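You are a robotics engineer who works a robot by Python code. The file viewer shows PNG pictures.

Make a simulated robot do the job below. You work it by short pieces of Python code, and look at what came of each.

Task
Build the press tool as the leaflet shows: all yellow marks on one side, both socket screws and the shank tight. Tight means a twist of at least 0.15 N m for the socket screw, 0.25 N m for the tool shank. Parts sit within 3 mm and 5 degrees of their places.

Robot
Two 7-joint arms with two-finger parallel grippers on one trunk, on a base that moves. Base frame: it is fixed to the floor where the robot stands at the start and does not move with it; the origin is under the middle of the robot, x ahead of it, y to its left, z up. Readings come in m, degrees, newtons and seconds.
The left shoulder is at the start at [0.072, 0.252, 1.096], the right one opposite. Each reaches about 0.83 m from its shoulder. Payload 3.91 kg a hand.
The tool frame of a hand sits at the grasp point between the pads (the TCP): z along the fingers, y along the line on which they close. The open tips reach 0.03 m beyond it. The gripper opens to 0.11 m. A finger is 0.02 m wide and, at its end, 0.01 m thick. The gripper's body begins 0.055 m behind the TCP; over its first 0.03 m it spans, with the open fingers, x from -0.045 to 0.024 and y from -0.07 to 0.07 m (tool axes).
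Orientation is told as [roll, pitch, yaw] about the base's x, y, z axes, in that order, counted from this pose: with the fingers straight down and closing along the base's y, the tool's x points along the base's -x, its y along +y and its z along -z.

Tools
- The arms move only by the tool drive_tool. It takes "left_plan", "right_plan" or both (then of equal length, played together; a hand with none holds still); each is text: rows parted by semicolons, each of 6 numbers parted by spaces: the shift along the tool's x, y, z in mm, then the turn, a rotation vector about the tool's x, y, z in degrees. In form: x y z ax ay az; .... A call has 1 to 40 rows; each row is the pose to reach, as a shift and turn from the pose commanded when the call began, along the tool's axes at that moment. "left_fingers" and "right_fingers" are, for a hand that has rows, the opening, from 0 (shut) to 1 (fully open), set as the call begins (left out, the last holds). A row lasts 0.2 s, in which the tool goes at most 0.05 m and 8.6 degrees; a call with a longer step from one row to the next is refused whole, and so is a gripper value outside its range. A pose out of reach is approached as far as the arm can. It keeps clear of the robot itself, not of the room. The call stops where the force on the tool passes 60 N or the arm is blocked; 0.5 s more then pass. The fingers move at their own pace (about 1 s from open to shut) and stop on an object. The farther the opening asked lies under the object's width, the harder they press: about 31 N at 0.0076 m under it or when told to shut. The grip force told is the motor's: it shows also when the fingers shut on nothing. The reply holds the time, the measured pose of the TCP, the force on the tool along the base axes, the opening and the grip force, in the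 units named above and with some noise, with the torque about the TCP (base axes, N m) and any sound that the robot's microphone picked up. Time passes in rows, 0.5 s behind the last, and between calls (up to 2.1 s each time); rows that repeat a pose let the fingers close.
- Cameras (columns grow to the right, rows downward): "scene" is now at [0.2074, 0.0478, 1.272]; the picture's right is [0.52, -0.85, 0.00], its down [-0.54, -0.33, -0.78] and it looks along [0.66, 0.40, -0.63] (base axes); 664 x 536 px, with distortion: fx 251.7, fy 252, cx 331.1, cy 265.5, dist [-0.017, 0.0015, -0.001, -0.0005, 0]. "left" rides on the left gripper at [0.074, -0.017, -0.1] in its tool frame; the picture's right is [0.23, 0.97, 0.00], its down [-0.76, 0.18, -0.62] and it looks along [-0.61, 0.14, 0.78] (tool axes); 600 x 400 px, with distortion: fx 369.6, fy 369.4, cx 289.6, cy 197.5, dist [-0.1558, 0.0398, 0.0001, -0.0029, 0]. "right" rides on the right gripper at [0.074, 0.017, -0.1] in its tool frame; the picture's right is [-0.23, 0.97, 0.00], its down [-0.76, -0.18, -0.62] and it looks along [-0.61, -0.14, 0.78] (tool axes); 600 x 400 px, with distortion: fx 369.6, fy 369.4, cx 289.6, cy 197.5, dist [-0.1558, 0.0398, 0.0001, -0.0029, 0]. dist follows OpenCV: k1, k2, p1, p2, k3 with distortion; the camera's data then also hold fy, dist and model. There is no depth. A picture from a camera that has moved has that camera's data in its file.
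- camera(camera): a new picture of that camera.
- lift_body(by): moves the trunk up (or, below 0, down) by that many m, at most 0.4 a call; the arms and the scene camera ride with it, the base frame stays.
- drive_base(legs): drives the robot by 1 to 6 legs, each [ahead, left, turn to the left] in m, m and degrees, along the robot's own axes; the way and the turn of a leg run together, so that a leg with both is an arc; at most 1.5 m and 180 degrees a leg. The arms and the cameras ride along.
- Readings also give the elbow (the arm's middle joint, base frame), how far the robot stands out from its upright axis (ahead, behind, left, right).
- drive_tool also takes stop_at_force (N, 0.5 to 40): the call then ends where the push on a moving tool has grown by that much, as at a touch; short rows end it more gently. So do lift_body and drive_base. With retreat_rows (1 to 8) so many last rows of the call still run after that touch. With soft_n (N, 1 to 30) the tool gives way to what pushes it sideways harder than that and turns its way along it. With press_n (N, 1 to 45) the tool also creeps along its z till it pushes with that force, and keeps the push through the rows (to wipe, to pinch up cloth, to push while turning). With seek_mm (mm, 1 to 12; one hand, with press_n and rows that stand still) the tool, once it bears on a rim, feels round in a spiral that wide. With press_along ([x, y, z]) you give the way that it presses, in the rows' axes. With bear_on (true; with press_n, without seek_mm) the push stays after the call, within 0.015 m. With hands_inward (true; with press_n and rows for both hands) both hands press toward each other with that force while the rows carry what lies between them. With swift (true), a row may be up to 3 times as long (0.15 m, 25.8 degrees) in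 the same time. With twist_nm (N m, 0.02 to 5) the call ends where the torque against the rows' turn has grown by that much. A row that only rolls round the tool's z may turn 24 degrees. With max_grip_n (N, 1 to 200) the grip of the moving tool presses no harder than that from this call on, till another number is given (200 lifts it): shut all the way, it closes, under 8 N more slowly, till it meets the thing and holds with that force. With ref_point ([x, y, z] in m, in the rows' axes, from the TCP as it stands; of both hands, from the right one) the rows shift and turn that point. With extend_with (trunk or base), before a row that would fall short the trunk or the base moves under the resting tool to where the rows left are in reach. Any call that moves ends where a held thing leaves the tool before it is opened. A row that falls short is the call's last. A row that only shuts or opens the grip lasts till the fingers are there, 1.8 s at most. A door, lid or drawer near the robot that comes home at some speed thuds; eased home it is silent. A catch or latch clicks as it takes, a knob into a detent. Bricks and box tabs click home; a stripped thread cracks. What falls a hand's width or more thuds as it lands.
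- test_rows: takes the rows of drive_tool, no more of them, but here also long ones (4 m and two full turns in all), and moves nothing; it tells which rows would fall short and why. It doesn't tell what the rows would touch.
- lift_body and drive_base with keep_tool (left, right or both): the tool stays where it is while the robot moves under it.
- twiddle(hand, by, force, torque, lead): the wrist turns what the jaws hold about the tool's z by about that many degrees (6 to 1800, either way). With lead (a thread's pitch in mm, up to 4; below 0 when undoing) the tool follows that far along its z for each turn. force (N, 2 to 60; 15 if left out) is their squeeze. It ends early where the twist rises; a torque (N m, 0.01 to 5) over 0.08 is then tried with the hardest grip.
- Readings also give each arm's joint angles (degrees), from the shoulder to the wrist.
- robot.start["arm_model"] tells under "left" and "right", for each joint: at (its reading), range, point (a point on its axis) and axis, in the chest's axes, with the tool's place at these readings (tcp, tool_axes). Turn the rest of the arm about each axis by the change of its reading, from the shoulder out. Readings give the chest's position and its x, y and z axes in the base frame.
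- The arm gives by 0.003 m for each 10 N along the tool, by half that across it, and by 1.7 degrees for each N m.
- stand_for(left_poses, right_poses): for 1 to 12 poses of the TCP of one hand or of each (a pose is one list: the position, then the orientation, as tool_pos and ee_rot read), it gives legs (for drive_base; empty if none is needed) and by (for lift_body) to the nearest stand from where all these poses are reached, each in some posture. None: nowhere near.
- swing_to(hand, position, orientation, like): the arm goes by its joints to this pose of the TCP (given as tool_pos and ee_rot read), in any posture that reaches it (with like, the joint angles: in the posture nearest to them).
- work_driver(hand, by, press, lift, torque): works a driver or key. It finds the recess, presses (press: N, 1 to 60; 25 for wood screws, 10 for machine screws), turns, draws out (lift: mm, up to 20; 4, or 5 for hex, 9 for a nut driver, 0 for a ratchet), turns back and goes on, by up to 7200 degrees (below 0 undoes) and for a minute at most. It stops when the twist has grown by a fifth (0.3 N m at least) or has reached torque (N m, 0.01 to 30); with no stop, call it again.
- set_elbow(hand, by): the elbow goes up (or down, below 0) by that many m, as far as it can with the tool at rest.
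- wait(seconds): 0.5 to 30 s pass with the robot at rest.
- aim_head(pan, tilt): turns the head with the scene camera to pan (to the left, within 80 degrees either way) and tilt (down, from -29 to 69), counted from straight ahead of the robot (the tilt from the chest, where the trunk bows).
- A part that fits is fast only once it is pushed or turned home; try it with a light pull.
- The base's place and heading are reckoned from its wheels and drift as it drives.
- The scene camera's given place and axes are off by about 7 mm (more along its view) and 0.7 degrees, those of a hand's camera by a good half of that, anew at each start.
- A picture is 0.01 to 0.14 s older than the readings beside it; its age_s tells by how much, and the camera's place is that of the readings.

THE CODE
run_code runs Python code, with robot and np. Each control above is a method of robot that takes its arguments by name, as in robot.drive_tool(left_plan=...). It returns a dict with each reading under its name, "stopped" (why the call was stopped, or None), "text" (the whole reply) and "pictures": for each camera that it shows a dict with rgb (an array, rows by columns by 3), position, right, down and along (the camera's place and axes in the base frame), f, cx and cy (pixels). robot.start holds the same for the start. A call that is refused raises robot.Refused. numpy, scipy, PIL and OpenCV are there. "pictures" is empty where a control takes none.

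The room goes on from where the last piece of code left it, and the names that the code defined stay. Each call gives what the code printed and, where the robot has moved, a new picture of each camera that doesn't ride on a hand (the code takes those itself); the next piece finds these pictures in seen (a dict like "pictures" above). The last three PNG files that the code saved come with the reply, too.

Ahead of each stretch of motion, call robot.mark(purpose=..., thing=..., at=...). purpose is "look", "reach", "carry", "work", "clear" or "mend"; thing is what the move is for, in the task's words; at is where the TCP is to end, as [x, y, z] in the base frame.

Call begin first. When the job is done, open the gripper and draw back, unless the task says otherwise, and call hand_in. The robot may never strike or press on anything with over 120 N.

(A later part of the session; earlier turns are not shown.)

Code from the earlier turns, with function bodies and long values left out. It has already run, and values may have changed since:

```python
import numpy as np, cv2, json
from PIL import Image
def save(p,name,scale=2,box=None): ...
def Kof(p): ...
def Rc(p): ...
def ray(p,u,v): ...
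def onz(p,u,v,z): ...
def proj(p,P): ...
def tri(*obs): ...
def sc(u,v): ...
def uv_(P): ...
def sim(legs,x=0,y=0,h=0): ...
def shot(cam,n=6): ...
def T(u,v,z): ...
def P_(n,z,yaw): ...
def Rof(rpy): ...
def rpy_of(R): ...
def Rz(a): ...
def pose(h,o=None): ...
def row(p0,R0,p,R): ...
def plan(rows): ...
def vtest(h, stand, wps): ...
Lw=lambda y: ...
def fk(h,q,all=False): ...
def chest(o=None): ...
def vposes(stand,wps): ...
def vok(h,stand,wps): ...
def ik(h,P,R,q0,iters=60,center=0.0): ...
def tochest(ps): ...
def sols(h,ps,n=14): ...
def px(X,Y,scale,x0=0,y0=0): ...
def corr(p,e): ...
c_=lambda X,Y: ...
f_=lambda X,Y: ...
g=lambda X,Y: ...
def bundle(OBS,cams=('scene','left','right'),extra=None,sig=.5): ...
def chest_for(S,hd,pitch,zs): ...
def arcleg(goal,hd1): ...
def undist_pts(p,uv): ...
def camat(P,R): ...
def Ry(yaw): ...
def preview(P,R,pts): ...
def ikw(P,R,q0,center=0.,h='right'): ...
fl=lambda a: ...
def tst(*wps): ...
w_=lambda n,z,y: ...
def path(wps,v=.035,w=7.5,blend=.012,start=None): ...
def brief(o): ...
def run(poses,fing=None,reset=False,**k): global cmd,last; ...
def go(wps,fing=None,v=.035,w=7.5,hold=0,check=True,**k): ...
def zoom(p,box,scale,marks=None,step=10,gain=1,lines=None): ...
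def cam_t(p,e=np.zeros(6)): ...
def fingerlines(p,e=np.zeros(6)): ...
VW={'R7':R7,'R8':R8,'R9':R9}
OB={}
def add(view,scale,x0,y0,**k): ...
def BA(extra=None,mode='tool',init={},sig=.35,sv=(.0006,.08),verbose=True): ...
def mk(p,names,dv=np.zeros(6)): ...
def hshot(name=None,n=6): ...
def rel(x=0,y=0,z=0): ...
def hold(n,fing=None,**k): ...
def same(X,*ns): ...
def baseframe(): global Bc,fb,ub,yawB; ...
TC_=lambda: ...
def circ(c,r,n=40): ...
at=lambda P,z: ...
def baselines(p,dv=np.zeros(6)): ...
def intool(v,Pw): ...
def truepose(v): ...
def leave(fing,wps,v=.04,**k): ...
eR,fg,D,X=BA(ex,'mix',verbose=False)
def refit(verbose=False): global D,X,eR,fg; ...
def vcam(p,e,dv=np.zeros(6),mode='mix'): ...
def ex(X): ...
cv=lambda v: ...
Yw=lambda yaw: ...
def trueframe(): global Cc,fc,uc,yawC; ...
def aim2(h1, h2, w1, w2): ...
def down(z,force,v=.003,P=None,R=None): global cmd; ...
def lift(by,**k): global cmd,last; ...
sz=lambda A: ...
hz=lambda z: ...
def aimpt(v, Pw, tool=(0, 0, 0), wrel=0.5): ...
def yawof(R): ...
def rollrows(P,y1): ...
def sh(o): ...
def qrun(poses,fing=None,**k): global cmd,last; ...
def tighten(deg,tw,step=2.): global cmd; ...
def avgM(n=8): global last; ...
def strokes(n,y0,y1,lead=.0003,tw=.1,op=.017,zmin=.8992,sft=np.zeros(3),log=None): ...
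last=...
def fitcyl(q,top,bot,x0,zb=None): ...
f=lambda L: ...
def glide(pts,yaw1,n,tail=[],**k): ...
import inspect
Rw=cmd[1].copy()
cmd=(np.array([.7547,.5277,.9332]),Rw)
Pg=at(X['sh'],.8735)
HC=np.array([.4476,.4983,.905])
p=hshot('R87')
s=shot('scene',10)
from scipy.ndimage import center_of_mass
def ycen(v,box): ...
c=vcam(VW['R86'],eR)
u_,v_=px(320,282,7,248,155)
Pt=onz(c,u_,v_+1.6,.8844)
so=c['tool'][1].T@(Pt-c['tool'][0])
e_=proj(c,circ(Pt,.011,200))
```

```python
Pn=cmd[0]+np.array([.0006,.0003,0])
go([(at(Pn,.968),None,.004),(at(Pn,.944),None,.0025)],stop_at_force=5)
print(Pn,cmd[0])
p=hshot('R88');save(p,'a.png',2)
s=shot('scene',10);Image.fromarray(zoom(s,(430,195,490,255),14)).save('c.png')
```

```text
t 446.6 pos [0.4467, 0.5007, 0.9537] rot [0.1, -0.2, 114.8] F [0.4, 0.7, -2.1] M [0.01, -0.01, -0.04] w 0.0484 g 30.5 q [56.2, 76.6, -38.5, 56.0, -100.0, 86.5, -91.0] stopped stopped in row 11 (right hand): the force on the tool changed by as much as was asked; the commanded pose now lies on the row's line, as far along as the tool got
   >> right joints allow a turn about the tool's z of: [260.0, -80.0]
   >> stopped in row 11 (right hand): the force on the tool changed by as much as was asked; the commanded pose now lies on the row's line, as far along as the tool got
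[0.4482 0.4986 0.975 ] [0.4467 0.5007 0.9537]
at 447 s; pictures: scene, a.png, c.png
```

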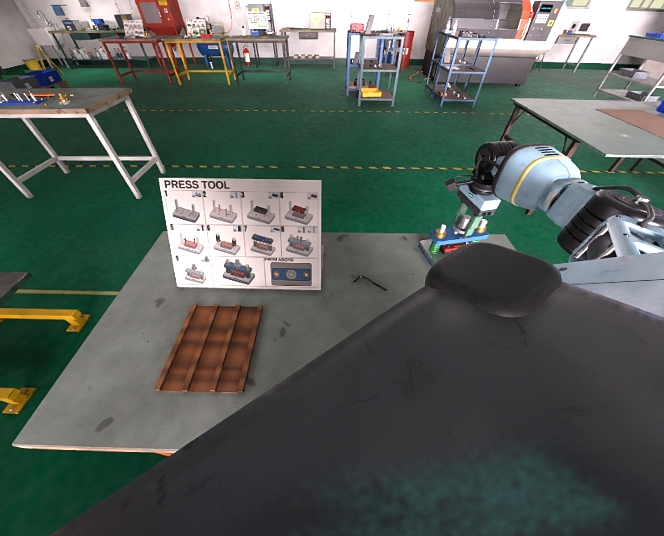

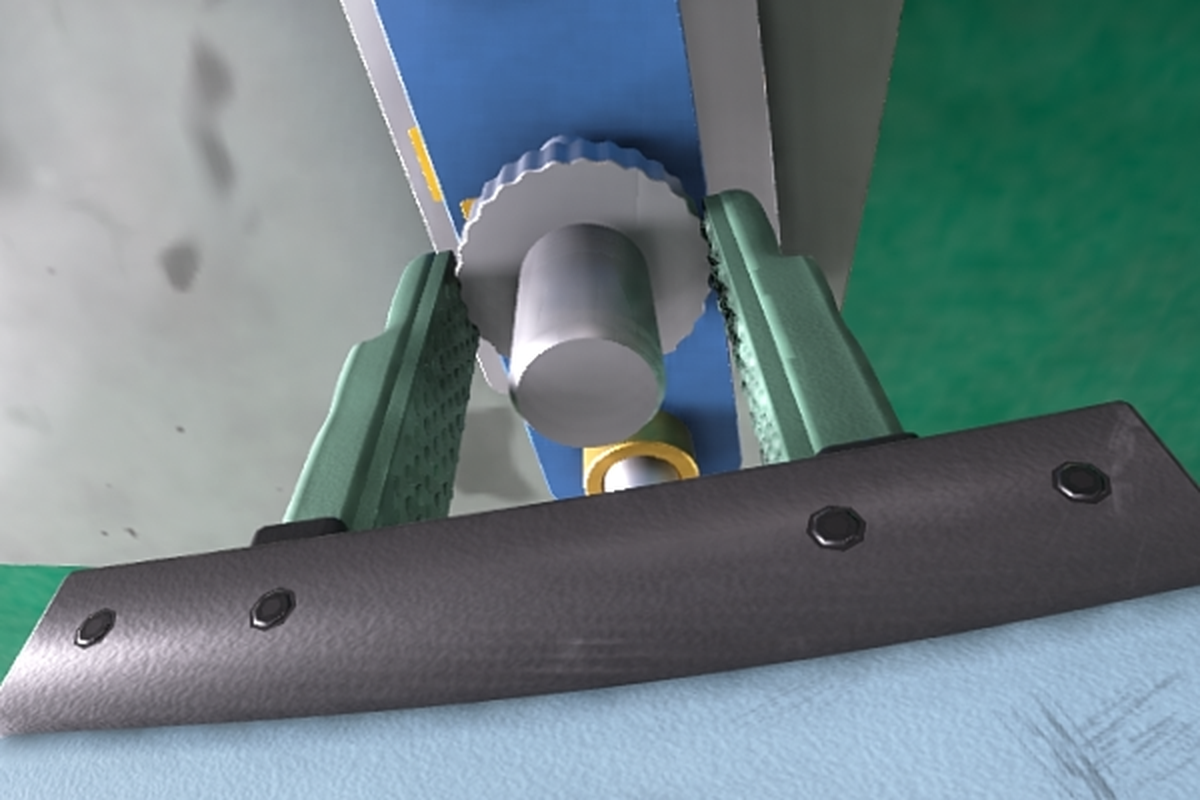

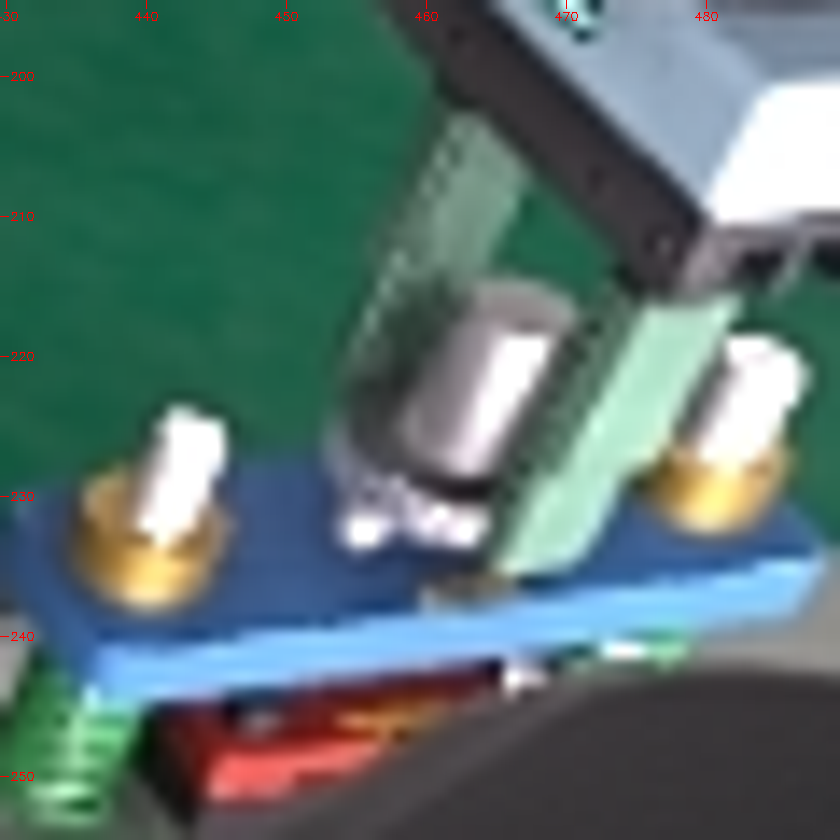

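```python
robot.mark(purpose="work",thing="tool shank",at=[.4475,.4993,.947])
AX=np.array([.4475,.4993,0]);so=np.array([.0006,0,0])
cmd=(np.array([.4470,.5003,.9537]),Rw)
y0=yawof(Rw);ps=[]
for i in range(30):
    a=8.3*(i+1);R_=Yw(y0-a)
    ps.append((at(AX-R_@so,.9537-.002*min(1,(i+1)/2)-.0015*a/360),R_))
print(robot.test_rows(right_plan=plan([row(*cmd,P,R) for P,R in ps]))['text'])
run(ps,twist_nm=.2)
p=hshot('R89');save(p,'a.png',2)
s=shot('scene',10);Image.fromarray(zoom(s,(420,165,510,255),10)).save('c.png')
```

```text
right hand would fall short: row 22, 23, 24, 25, 26, 27, 28, 29, 30 (row 22: joint 7 at its end (1 is at the shoulder); short by 0.002 m and 95.0 degrees; another posture of the arm reaches the last pose; with extend_with the robot looks for a place from which the rows are in reach)
t 453.0 pos [0.448, 0.4979, 0.9522] rot [0.0, -0.1, -134.3] F [-4.7, -0.4, 3.2] M [-0.22, -0.07, 0.06] w 0.0484 g 30.8 q [52.1, 75.0, -31.0, 55.9, -103.4, 88.3, 157.8] stopped None
   >> right joints allow a turn about the tool's z of: [10.0, -330.0]
   err mm [ 0.9 -1.   1.5]
at 453 s; pictures: scene, a.png, c.png
```

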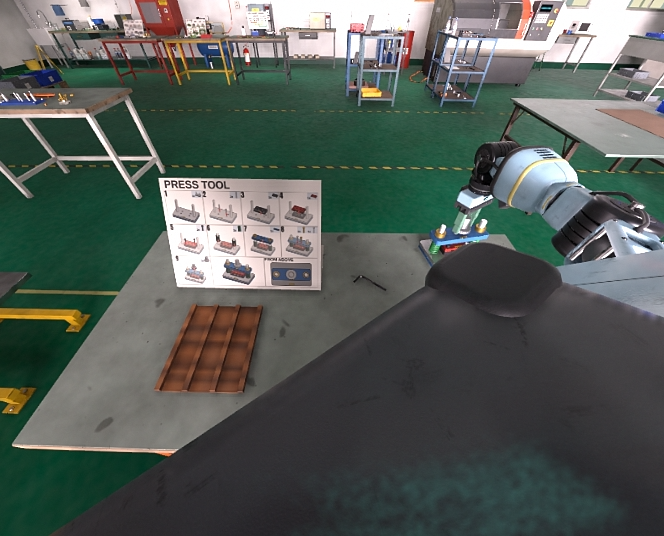

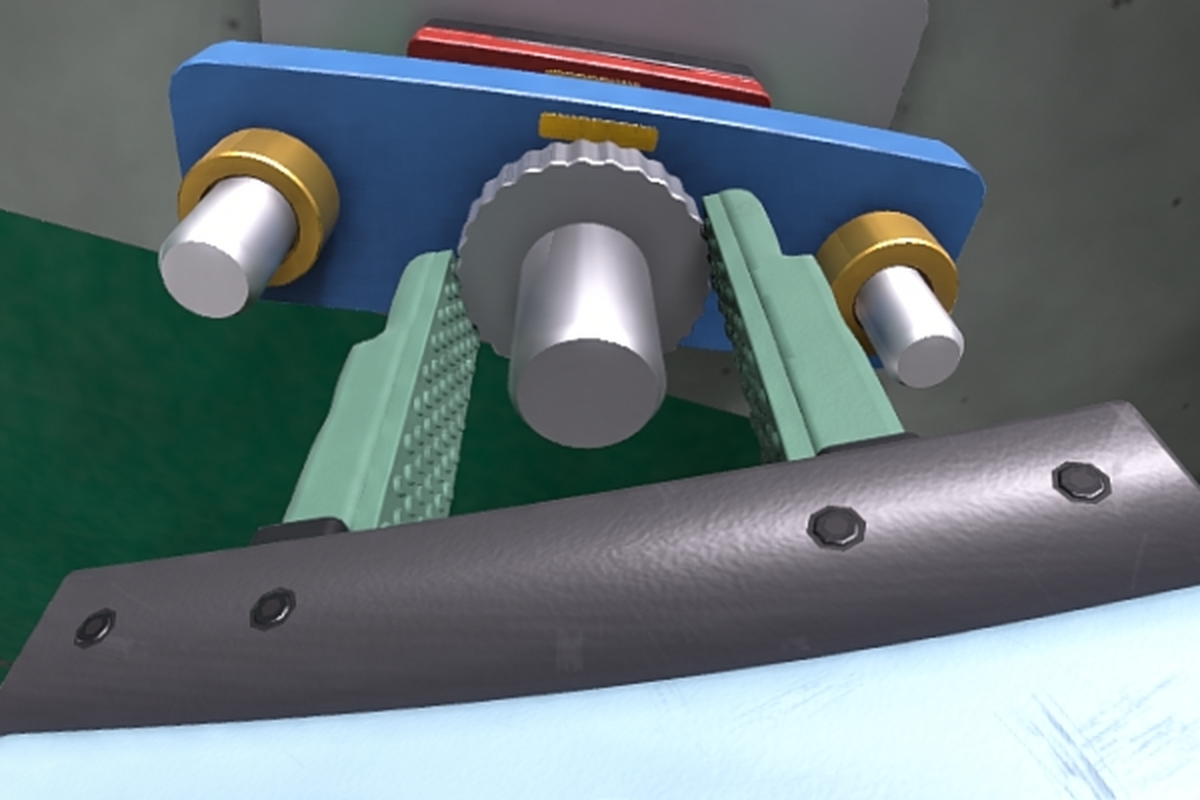

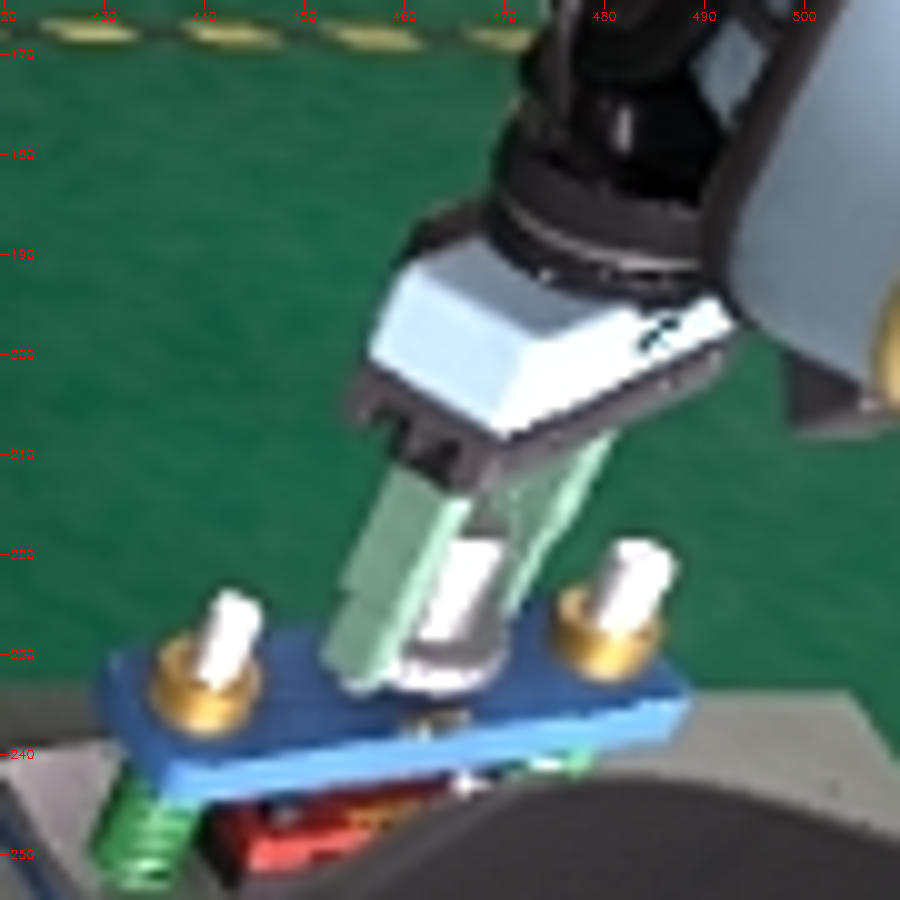

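```python
c=vcam(VW['R89'],eR)
print(mk(VW['R89'],['pil1','pil2'])*2)
a=onz(c,*px(927,360,2),.9419);b=onz(c,*px(205,279,2),.9419)
print(a,b,(a+b)/2,np.linalg.norm(a-b),c['tool'][0],c['tool'][1].T@((a+b)/2-c['tool'][0]))
print(cmd[0]);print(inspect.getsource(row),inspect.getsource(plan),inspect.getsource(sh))
print(last['text'])
```

```text
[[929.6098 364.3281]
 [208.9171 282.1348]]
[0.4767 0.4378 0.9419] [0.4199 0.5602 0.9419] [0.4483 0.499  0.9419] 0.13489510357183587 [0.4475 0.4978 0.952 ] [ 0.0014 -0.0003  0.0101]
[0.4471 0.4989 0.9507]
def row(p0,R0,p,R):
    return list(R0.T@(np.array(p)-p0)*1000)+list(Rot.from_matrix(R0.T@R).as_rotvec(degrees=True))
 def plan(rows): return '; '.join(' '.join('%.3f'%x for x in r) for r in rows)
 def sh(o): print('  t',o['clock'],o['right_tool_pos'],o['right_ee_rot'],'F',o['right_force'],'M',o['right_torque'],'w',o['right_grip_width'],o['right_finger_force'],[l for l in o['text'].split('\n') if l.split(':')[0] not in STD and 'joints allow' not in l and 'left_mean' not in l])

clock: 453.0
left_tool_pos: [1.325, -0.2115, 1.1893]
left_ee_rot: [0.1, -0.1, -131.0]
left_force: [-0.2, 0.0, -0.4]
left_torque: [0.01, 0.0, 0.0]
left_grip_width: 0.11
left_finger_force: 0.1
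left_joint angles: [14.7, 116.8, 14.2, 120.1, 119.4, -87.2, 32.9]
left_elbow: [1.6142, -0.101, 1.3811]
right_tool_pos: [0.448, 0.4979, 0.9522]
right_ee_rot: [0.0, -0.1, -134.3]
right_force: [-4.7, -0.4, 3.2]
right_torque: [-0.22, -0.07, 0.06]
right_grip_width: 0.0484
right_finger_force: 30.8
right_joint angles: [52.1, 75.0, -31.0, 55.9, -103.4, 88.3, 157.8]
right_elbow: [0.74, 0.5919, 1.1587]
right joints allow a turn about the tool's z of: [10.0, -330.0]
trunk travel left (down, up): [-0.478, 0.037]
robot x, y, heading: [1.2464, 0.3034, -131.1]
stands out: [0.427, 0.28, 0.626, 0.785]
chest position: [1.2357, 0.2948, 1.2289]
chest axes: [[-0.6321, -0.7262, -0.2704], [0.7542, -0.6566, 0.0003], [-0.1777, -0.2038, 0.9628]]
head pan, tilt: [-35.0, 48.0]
at 453 s; pictures: none, as the robot has not moved
```

```python
def roll(deg,P,fing,**k):
    global last,cmd
    d=cmd[1].T@(np.array(P)-cmd[0])*1000;a=np.sign(deg)*8;n=int(np.ceil((abs(deg)-16)/23.5))
    an=[a]+[a+(deg-2*a)*(i+1)/n for i in range(n)]+[deg]
    rows=[[0]*6]+[list(d)+[0,0,x] for x in an]
    q0=last['right_joint angles'][6]
    last=robot.drive_tool(right_plan=plan(rows),right_fingers=float(fing/.11),**k);sh(last)
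    cmd=(np.array(P,float),Yw(last['right_ee_rot'][2]) if last['stopped'] else Yw(yawof(cmd[1])-deg))
    return last['right_joint angles'][6]-q0
turned=249
roll(-310,cmd[0]+[-.0006,.0003,.001],.057)
p=hshot('R90');save(p,'b.png',2)
print(cmd[0],last['right_joint angles'])
off=pose('right')[0]-at(AX,.951);print(off)
if np.linalg.norm(off[:2])<.0016 and abs(off[2])<.004:
    turned+=roll(310,cmd[0]-[0,0,.001],0.,max_grip_n=14,twist_nm=.17)
p=hshot('R91');save(p,'a.png',2);print(turned)
```

```text
t 457.5 [0.4484, 0.4986, 0.953] [-0.3, -0.1, 176.2] F [-1.3, -0.3, 0.4] M [0.0, -0.02, 0.0] w 0.057 0.1 []
[0.4465 0.4992 0.9517] [57.3, 77.0, -40.8, 56.3, -99.1, 85.9, -152.0]
[ 0.0009 -0.0007  0.002 ]
  t 461.6 [0.4481, 0.4977, 0.9501] [-0.3, 0.0, -134.3] F [0.4, -0.1, 0.1] M [0.01, -0.01, 0.05] w 0.0489 11.8 []
558.8
at 462 s; pictures: scene, b.png, a.png
```

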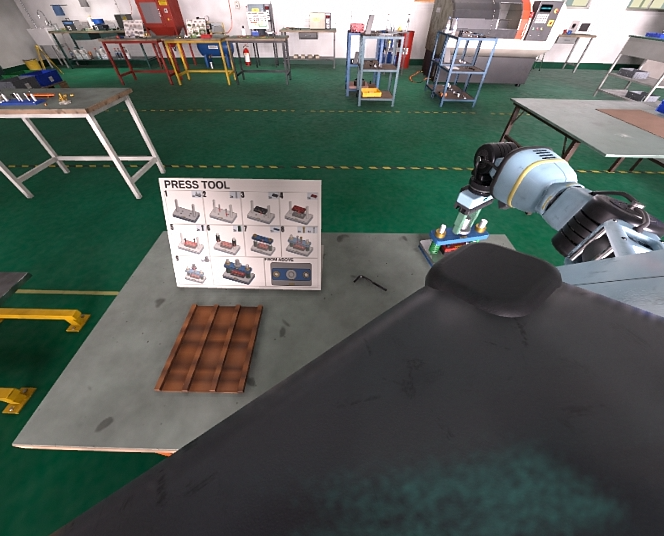

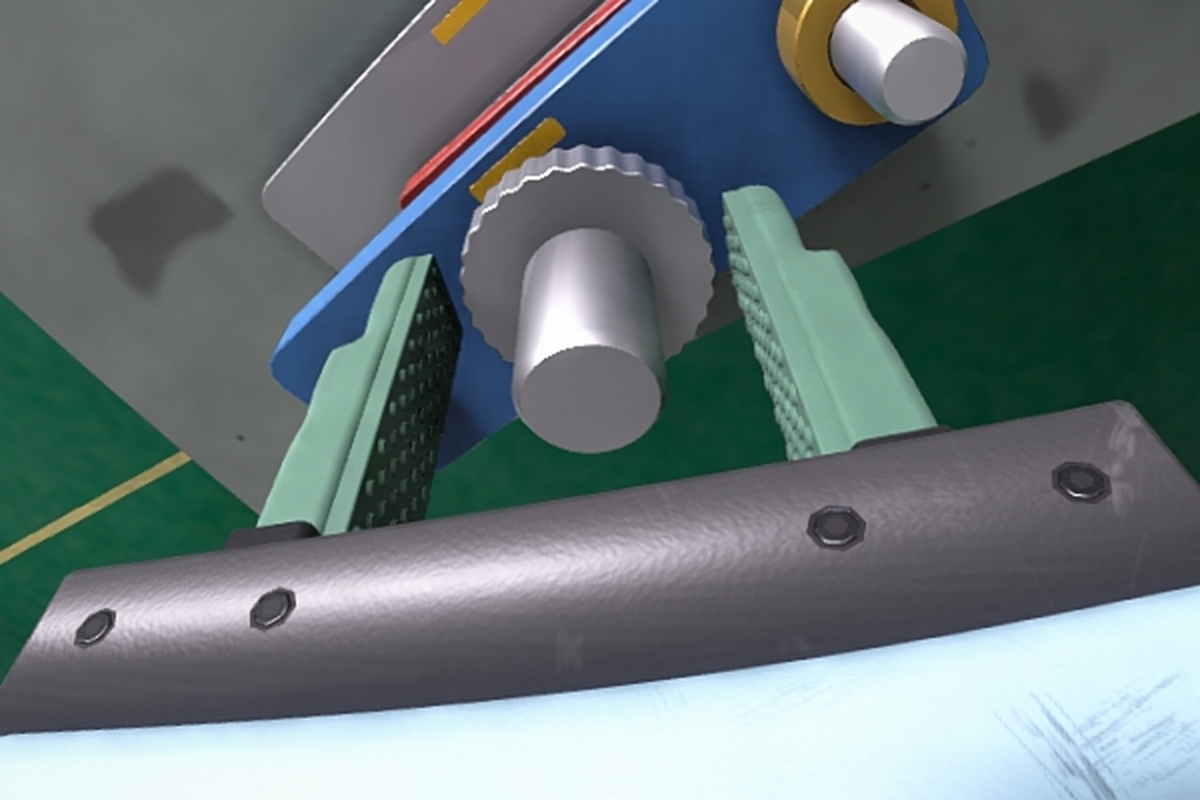

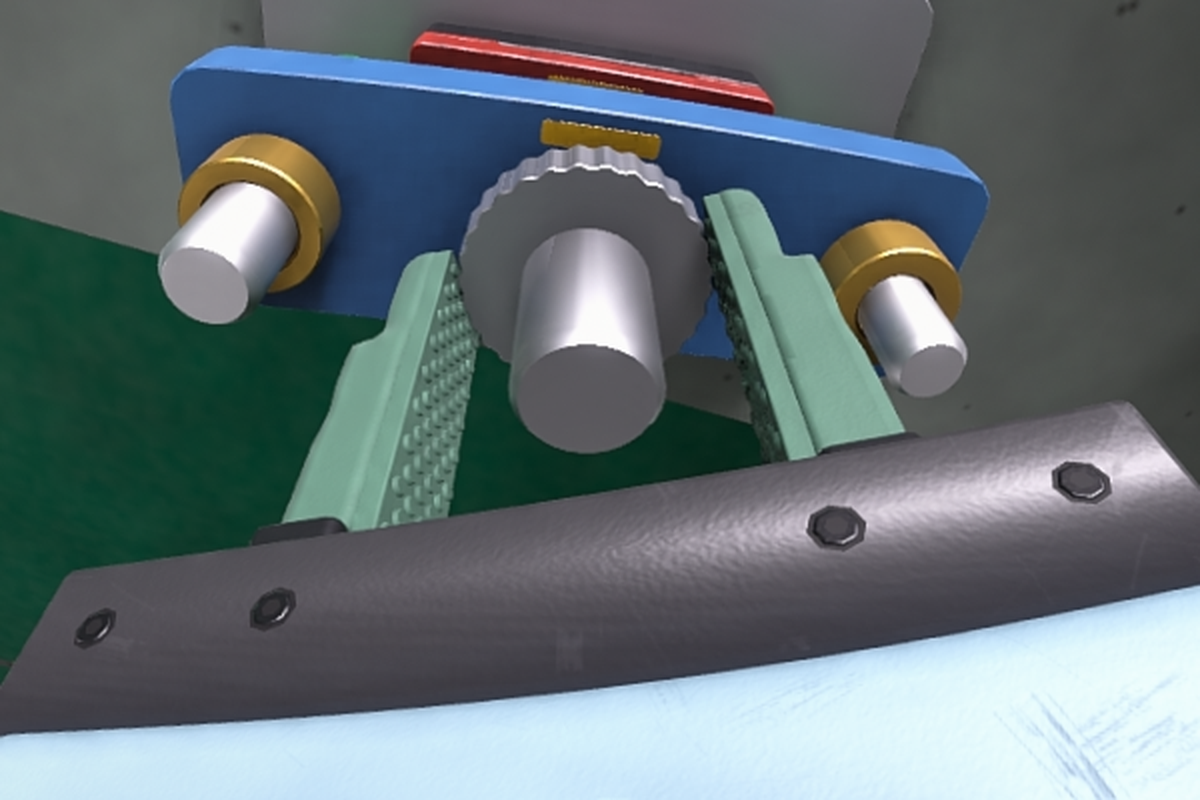

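```python
k_=92
for i in range(5):
    roll(-310,cmd[0]-[0,0,.0003],.057)
    if last['stopped'] or np.linalg.norm(last['right_force'])>6: break
    turned+=roll(310,cmd[0]-[0,0,.0009],0.,max_grip_n=14,twist_nm=.17)
    p=hshot('R%d'%k_);k_+=1;print(turned)
    if last['stopped'] or abs(last['right_torque'][2])>.13 or np.linalg.norm(last['right_force'])>10: break
save(p,'a.png',2);print(last['text'])
```

```text
t 465.4 [0.448, 0.4981, 0.9508] [0.2, -0.1, 175.9] F [-0.3, 0.9, 0.2] M [0.0, -0.01, 0.05] w 0.0573 0.1 []
  t 469.4 [0.4471, 0.4992, 0.9484] [0.0, 0.0, -134.1] F [1.0, 0.5, 1.1] M [0.01, -0.02, 0.01] w 0.049 15.1 []
868.4
  t 473.2 [0.4475, 0.4987, 0.9487] [-0.2, -0.4, 176.1] F [-0.4, -0.4, 0.4] M [0.0, 0.0, 0.01] w 0.0569 0.1 []
  t 477.2 [0.4481, 0.4986, 0.9474] [-0.1, -0.1, -134.3] F [0.3, 0.5, -0.2] M [-0.04, 0.0, 0.03] w 0.0491 11.8 []
1178.0
  t 481.1 [0.4472, 0.4976, 0.9472] [0.0, -0.1, 176.1] F [0.3, 0.7, 0.5] M [0.0, -0.02, -0.04] w 0.0572 0.2 []
  t 485.1 [0.4471, 0.4976, 0.9474] [-0.1, 0.0, -102.3] F [2.1, -2.1, 0.6] M [-0.08, 0.02, -0.38] w 0.0493 15.7 ['stopped in row 16 (right hand): the torque grew by the amount asked; the commanded pose is now the measured one']
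1455.6
clock: 485.1
left_tool_pos: [1.3262, -0.2126, 1.1896]
left_ee_rot: [0.1, -0.1, -131.0]
left_force: [0.1, -0.8, 0.0]
left_torque: [0.0, 0.01, 0.02]
left_grip_width: 0.11
left_finger_force: 0.0
left_joint angles: [14.7, 116.8, 14.2, 120.1, 119.4, -87.2, 32.9]
left_elbow: [1.6142, -0.101, 1.3811]
right_tool_pos: [0.4471, 0.4976, 0.9474]
right_ee_rot: [-0.1, 0.0, -102.3]
right_force: [2.1, -2.1, 0.6]
right_torque: [-0.08, 0.02, -0.38]
right_grip_width: 0.0493
right_finger_force: 15.7
right_joint angles: [53.5, 74.9, -33.8, 55.1, -102.6, 87.3, 125.4]
right_elbow: [0.7398, 0.5892, 1.1581]
right joints allow a turn about the tool's z of: [50.0, -290.0]
trunk travel left (down, up): [-0.478, 0.037]
robot x, y, heading: [1.2464, 0.3033, -131.1]
stands out: [0.428, 0.28, 0.626, 0.789]
chest position: [1.2364, 0.2943, 1.2289]
chest axes: [[-0.6322, -0.7261, -0.2703], [0.7543, -0.6566, -0.0003], [-0.1773, -0.2041, 0.9628]]
head pan, tilt: [-35.0, 48.0]
stopped in row 16 (right hand): the torque grew by the amount asked; the commanded pose is now the measured one
at 485 s; pictures: scene, a.png
```

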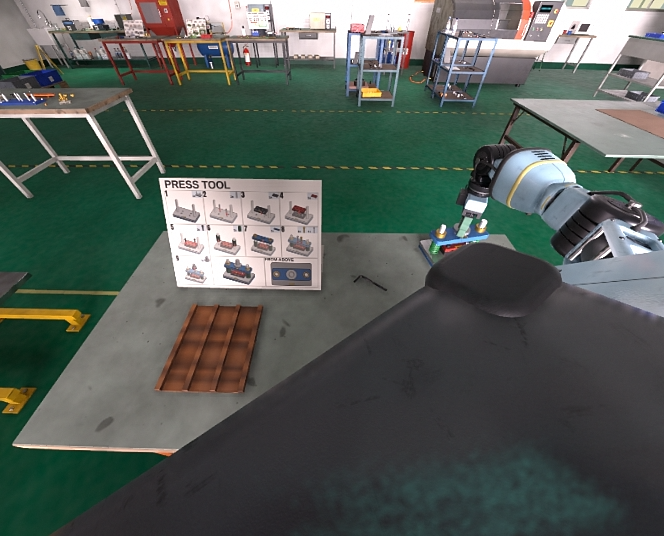

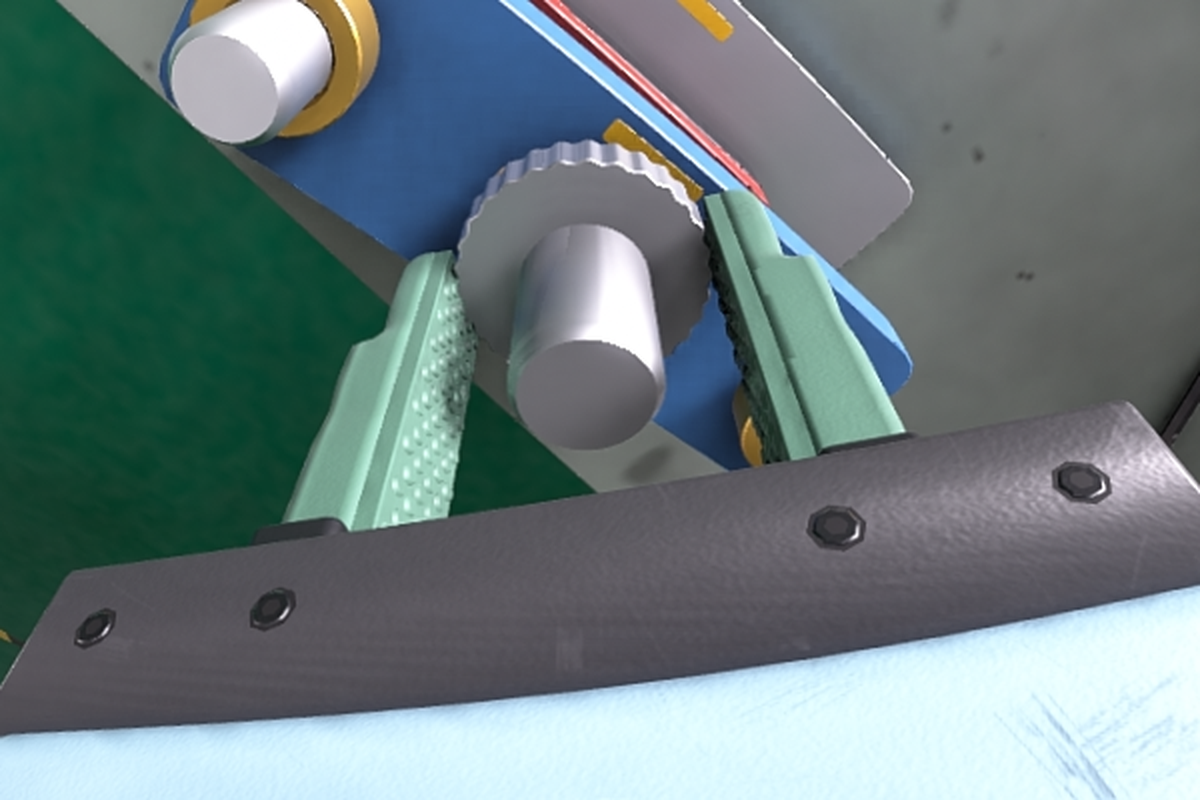

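```python
cmd=pose('right')
P,R=cmd
qrun([(P,R@Rz(a)) for a in (1,2,3.5,5,6.5,8)],fing=0.,max_grip_n=26,twist_nm=.88)
if last['stopped']: cmd=pose('right')
p=hshot('R95');save(p,'a.png',2)
Image.fromarray(np.hstack([zoom(VW['R94'],(220,50,370,190),4),zoom(VW['R95'],(220,50,370,190),4)])).save('b.png')
```

```text
t 487.2 [0.4468, 0.4969, 0.9473] [0.0, 0.1, -108.5] F [1.3, 0.1, 0.3] M [0.02, -0.01, 0.56] w 0.0489 24.3 []
at 487 s; pictures: scene, a.png, b.png
```

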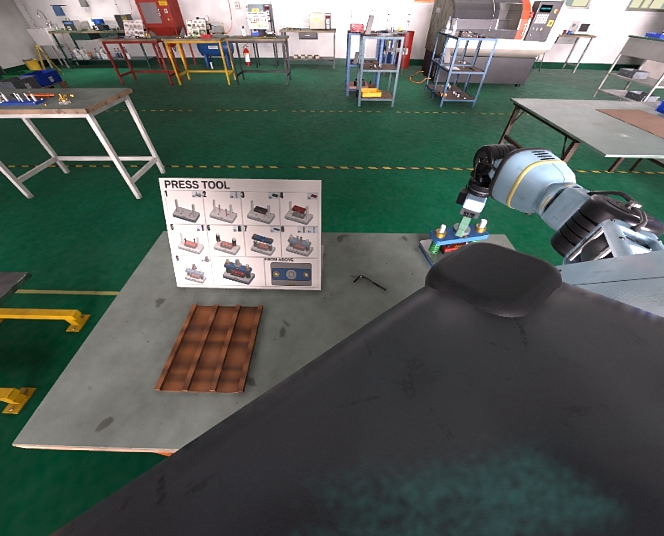

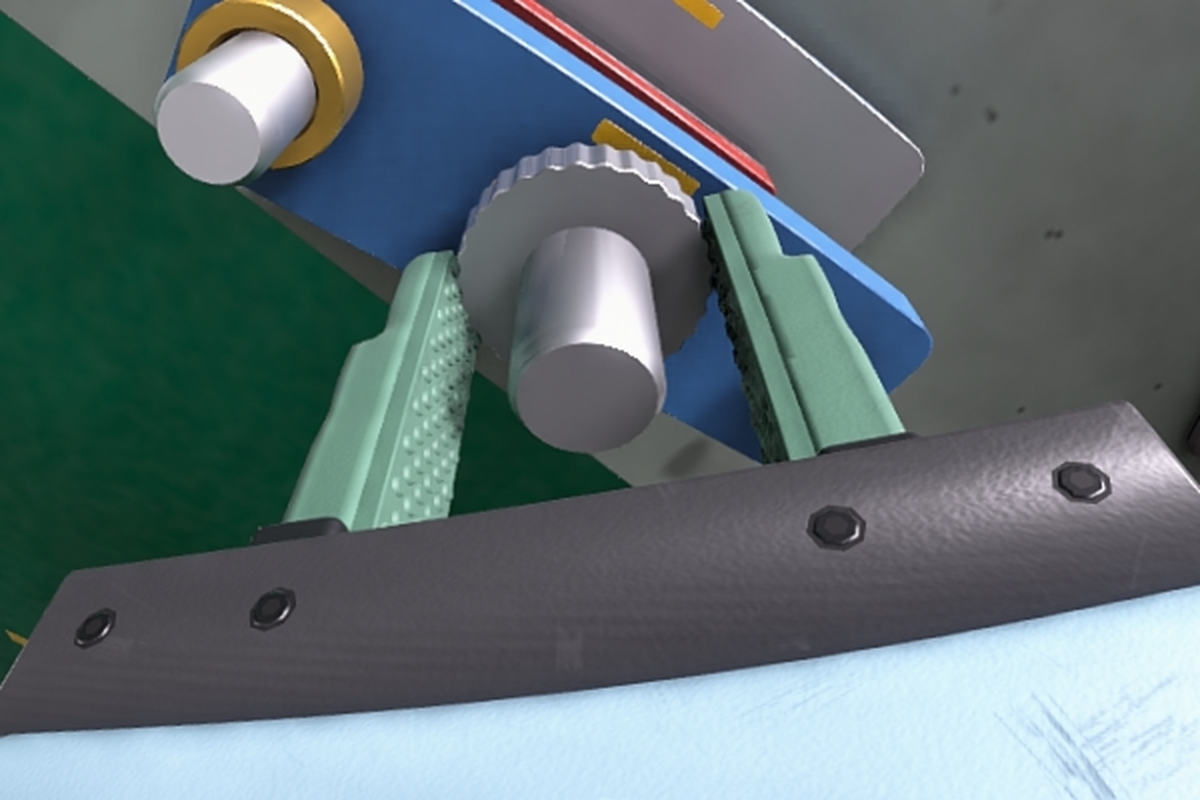

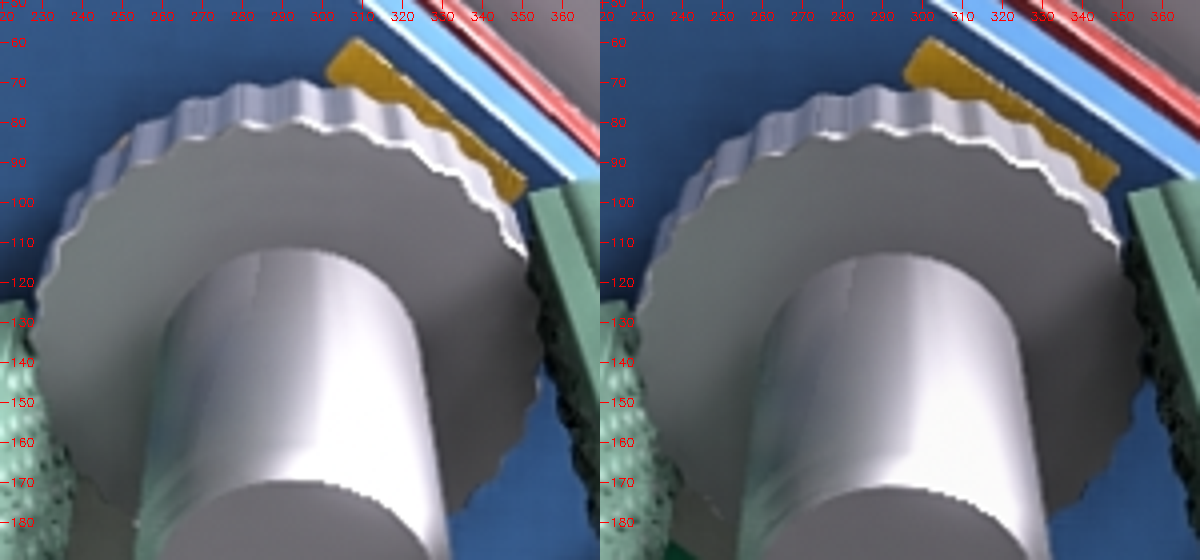

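```python
Pe=np.array([.55,.60,1.11])
robot.mark(purpose="clear",thing="tool shank",at=list(Pe))
leave(.11,[(at(cmd[0],1.005),None,.025),(Pe,None,.04)],max_grip_n=200)
p=hshot('R96',10);save(p,'a.png',2)
s=shot('scene',12);Image.fromarray(zoom(s,(405,195,505,275),10)).save('c.png')
```

```text
t 490.1 pos [0.5483, 0.6016, 1.108] rot [0.0, 0.0, -109.3] F [-0.4, 1.1, 0.4] M [0.0, -0.01, 0.0] w 0.1099 g 0.1 q [52.8, 116.2, -51.8, 84.3, -68.0, 81.1, 132.2] stopped None
   >> right joints allow a turn about the tool's z of: [40.0, -300.0]
   err mm [-1.7  1.6 -2. ]
at 490 s; pictures: scene, a.png, c.png
```

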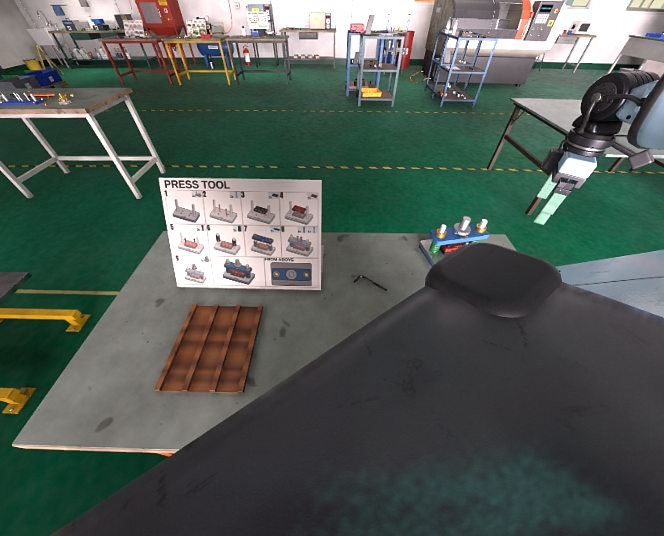

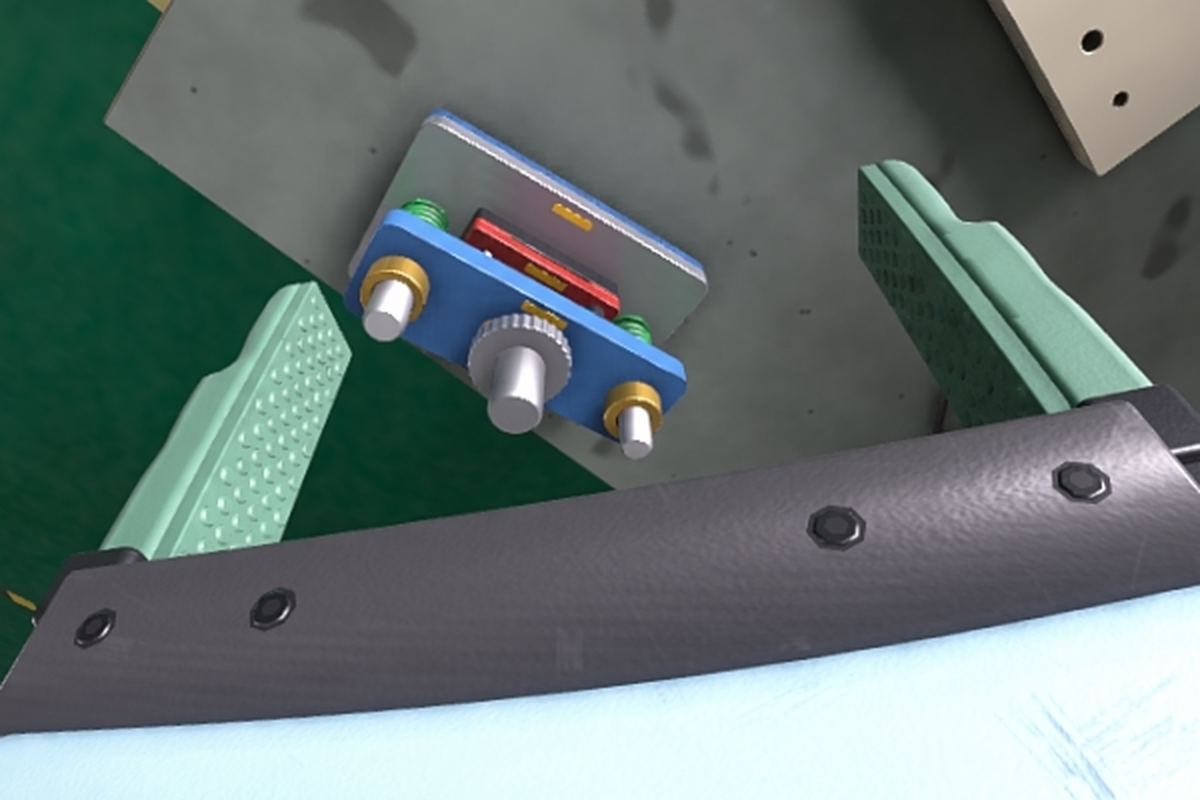

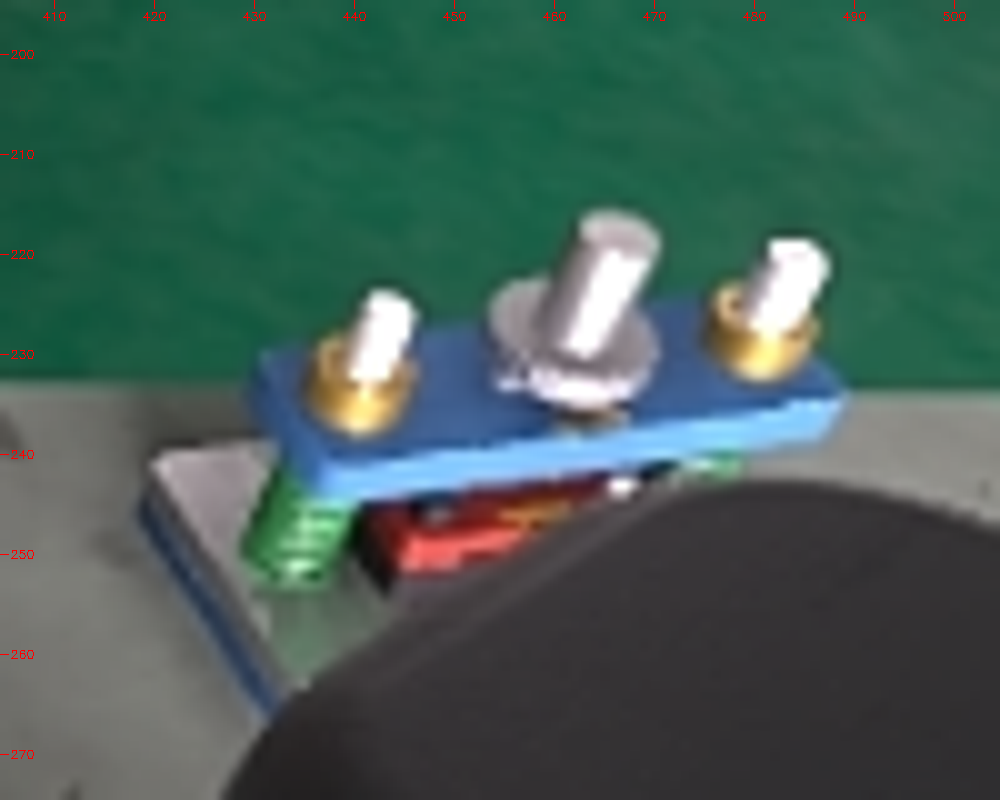

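```python
c=vcam(VW['R96'],eR)
C0=(X['pil1']+X['pil2'])/2
ls=[proj(c,circ(at(C0,z),r)) for z,r in [(.957,.011),(.923,.025)]]+[proj(c,circ(at(X[n],z),r)) for n,z,r in [('pil1',.9419,.0058),('pil2',.9419,.007),('pil1',.918,.0138),('pil2',.918,.015)]]
a=zoom(VW['R96'],(165,45,365,240),5,lines=ls,marks=mk(VW['R96'],['ym']))
Image.fromarray(a[::-1,::-1].copy()).save('a.png')
Image.fromarray(zoom(s,(150,170,335,300),6,step=50)).save('b.png')
```

```text
at 490 s; pictures: a.png, b.png
```

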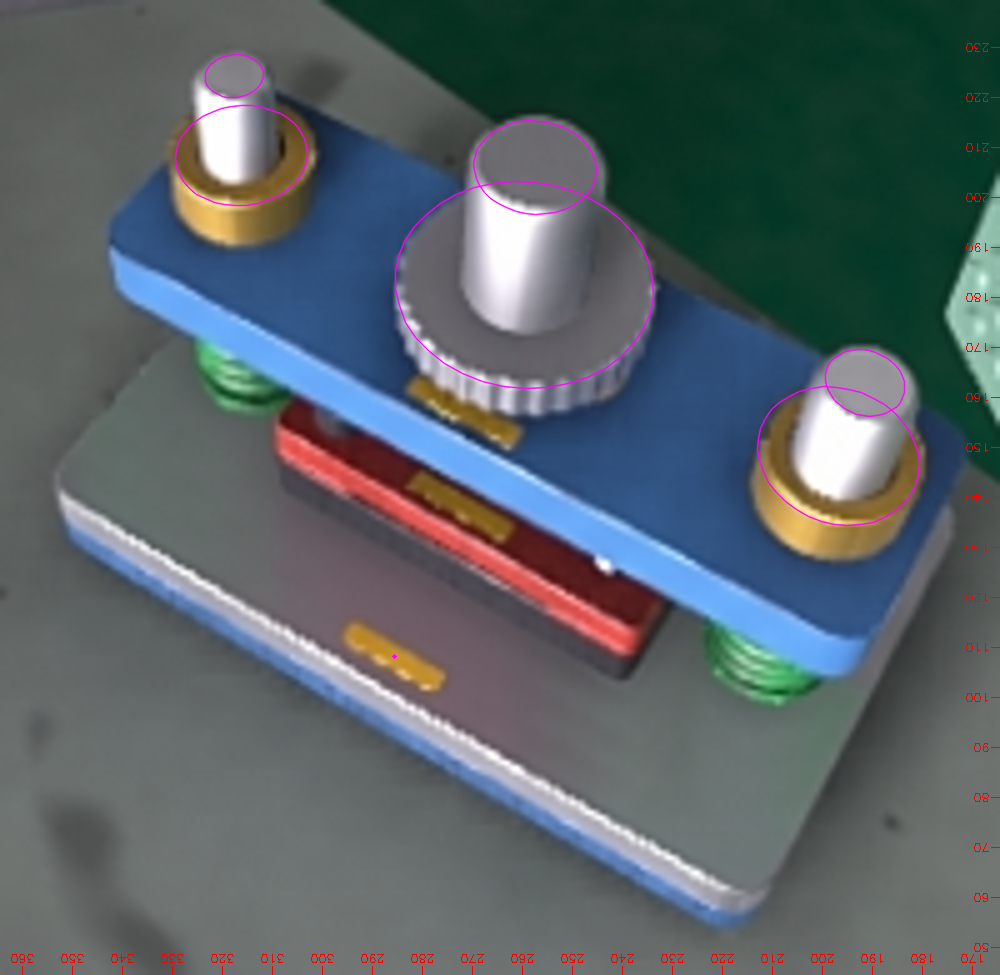

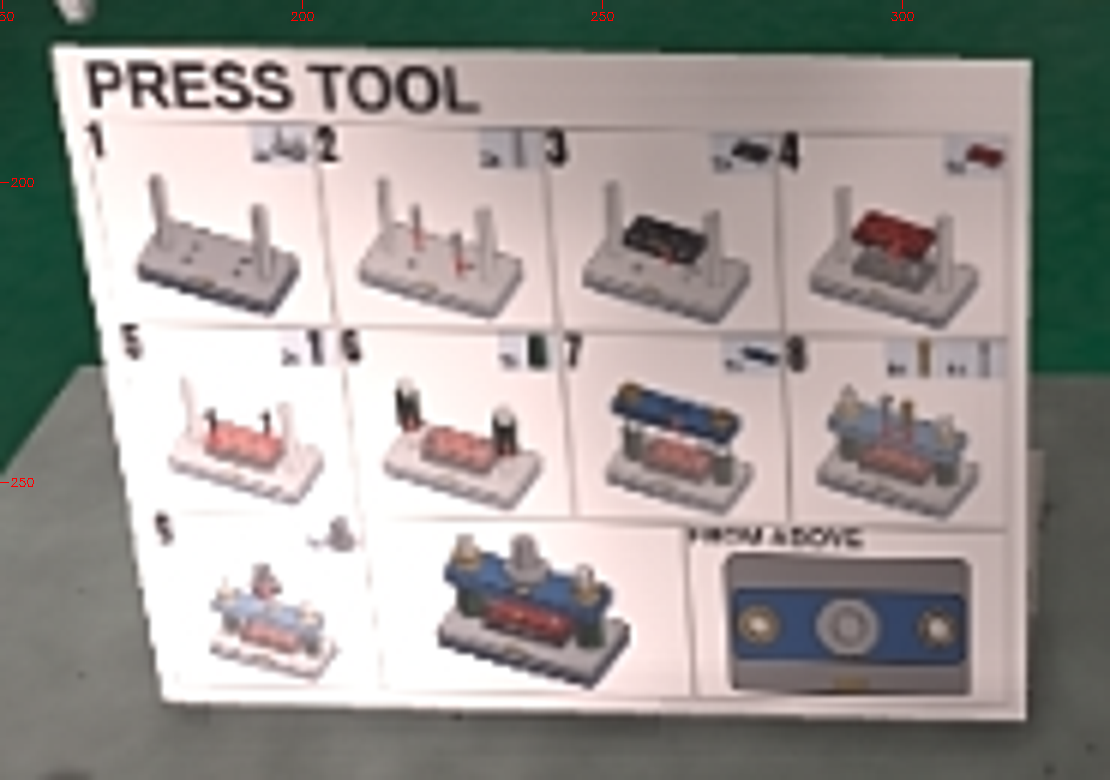

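Request:
hand_in()

```text
Handed in.
```

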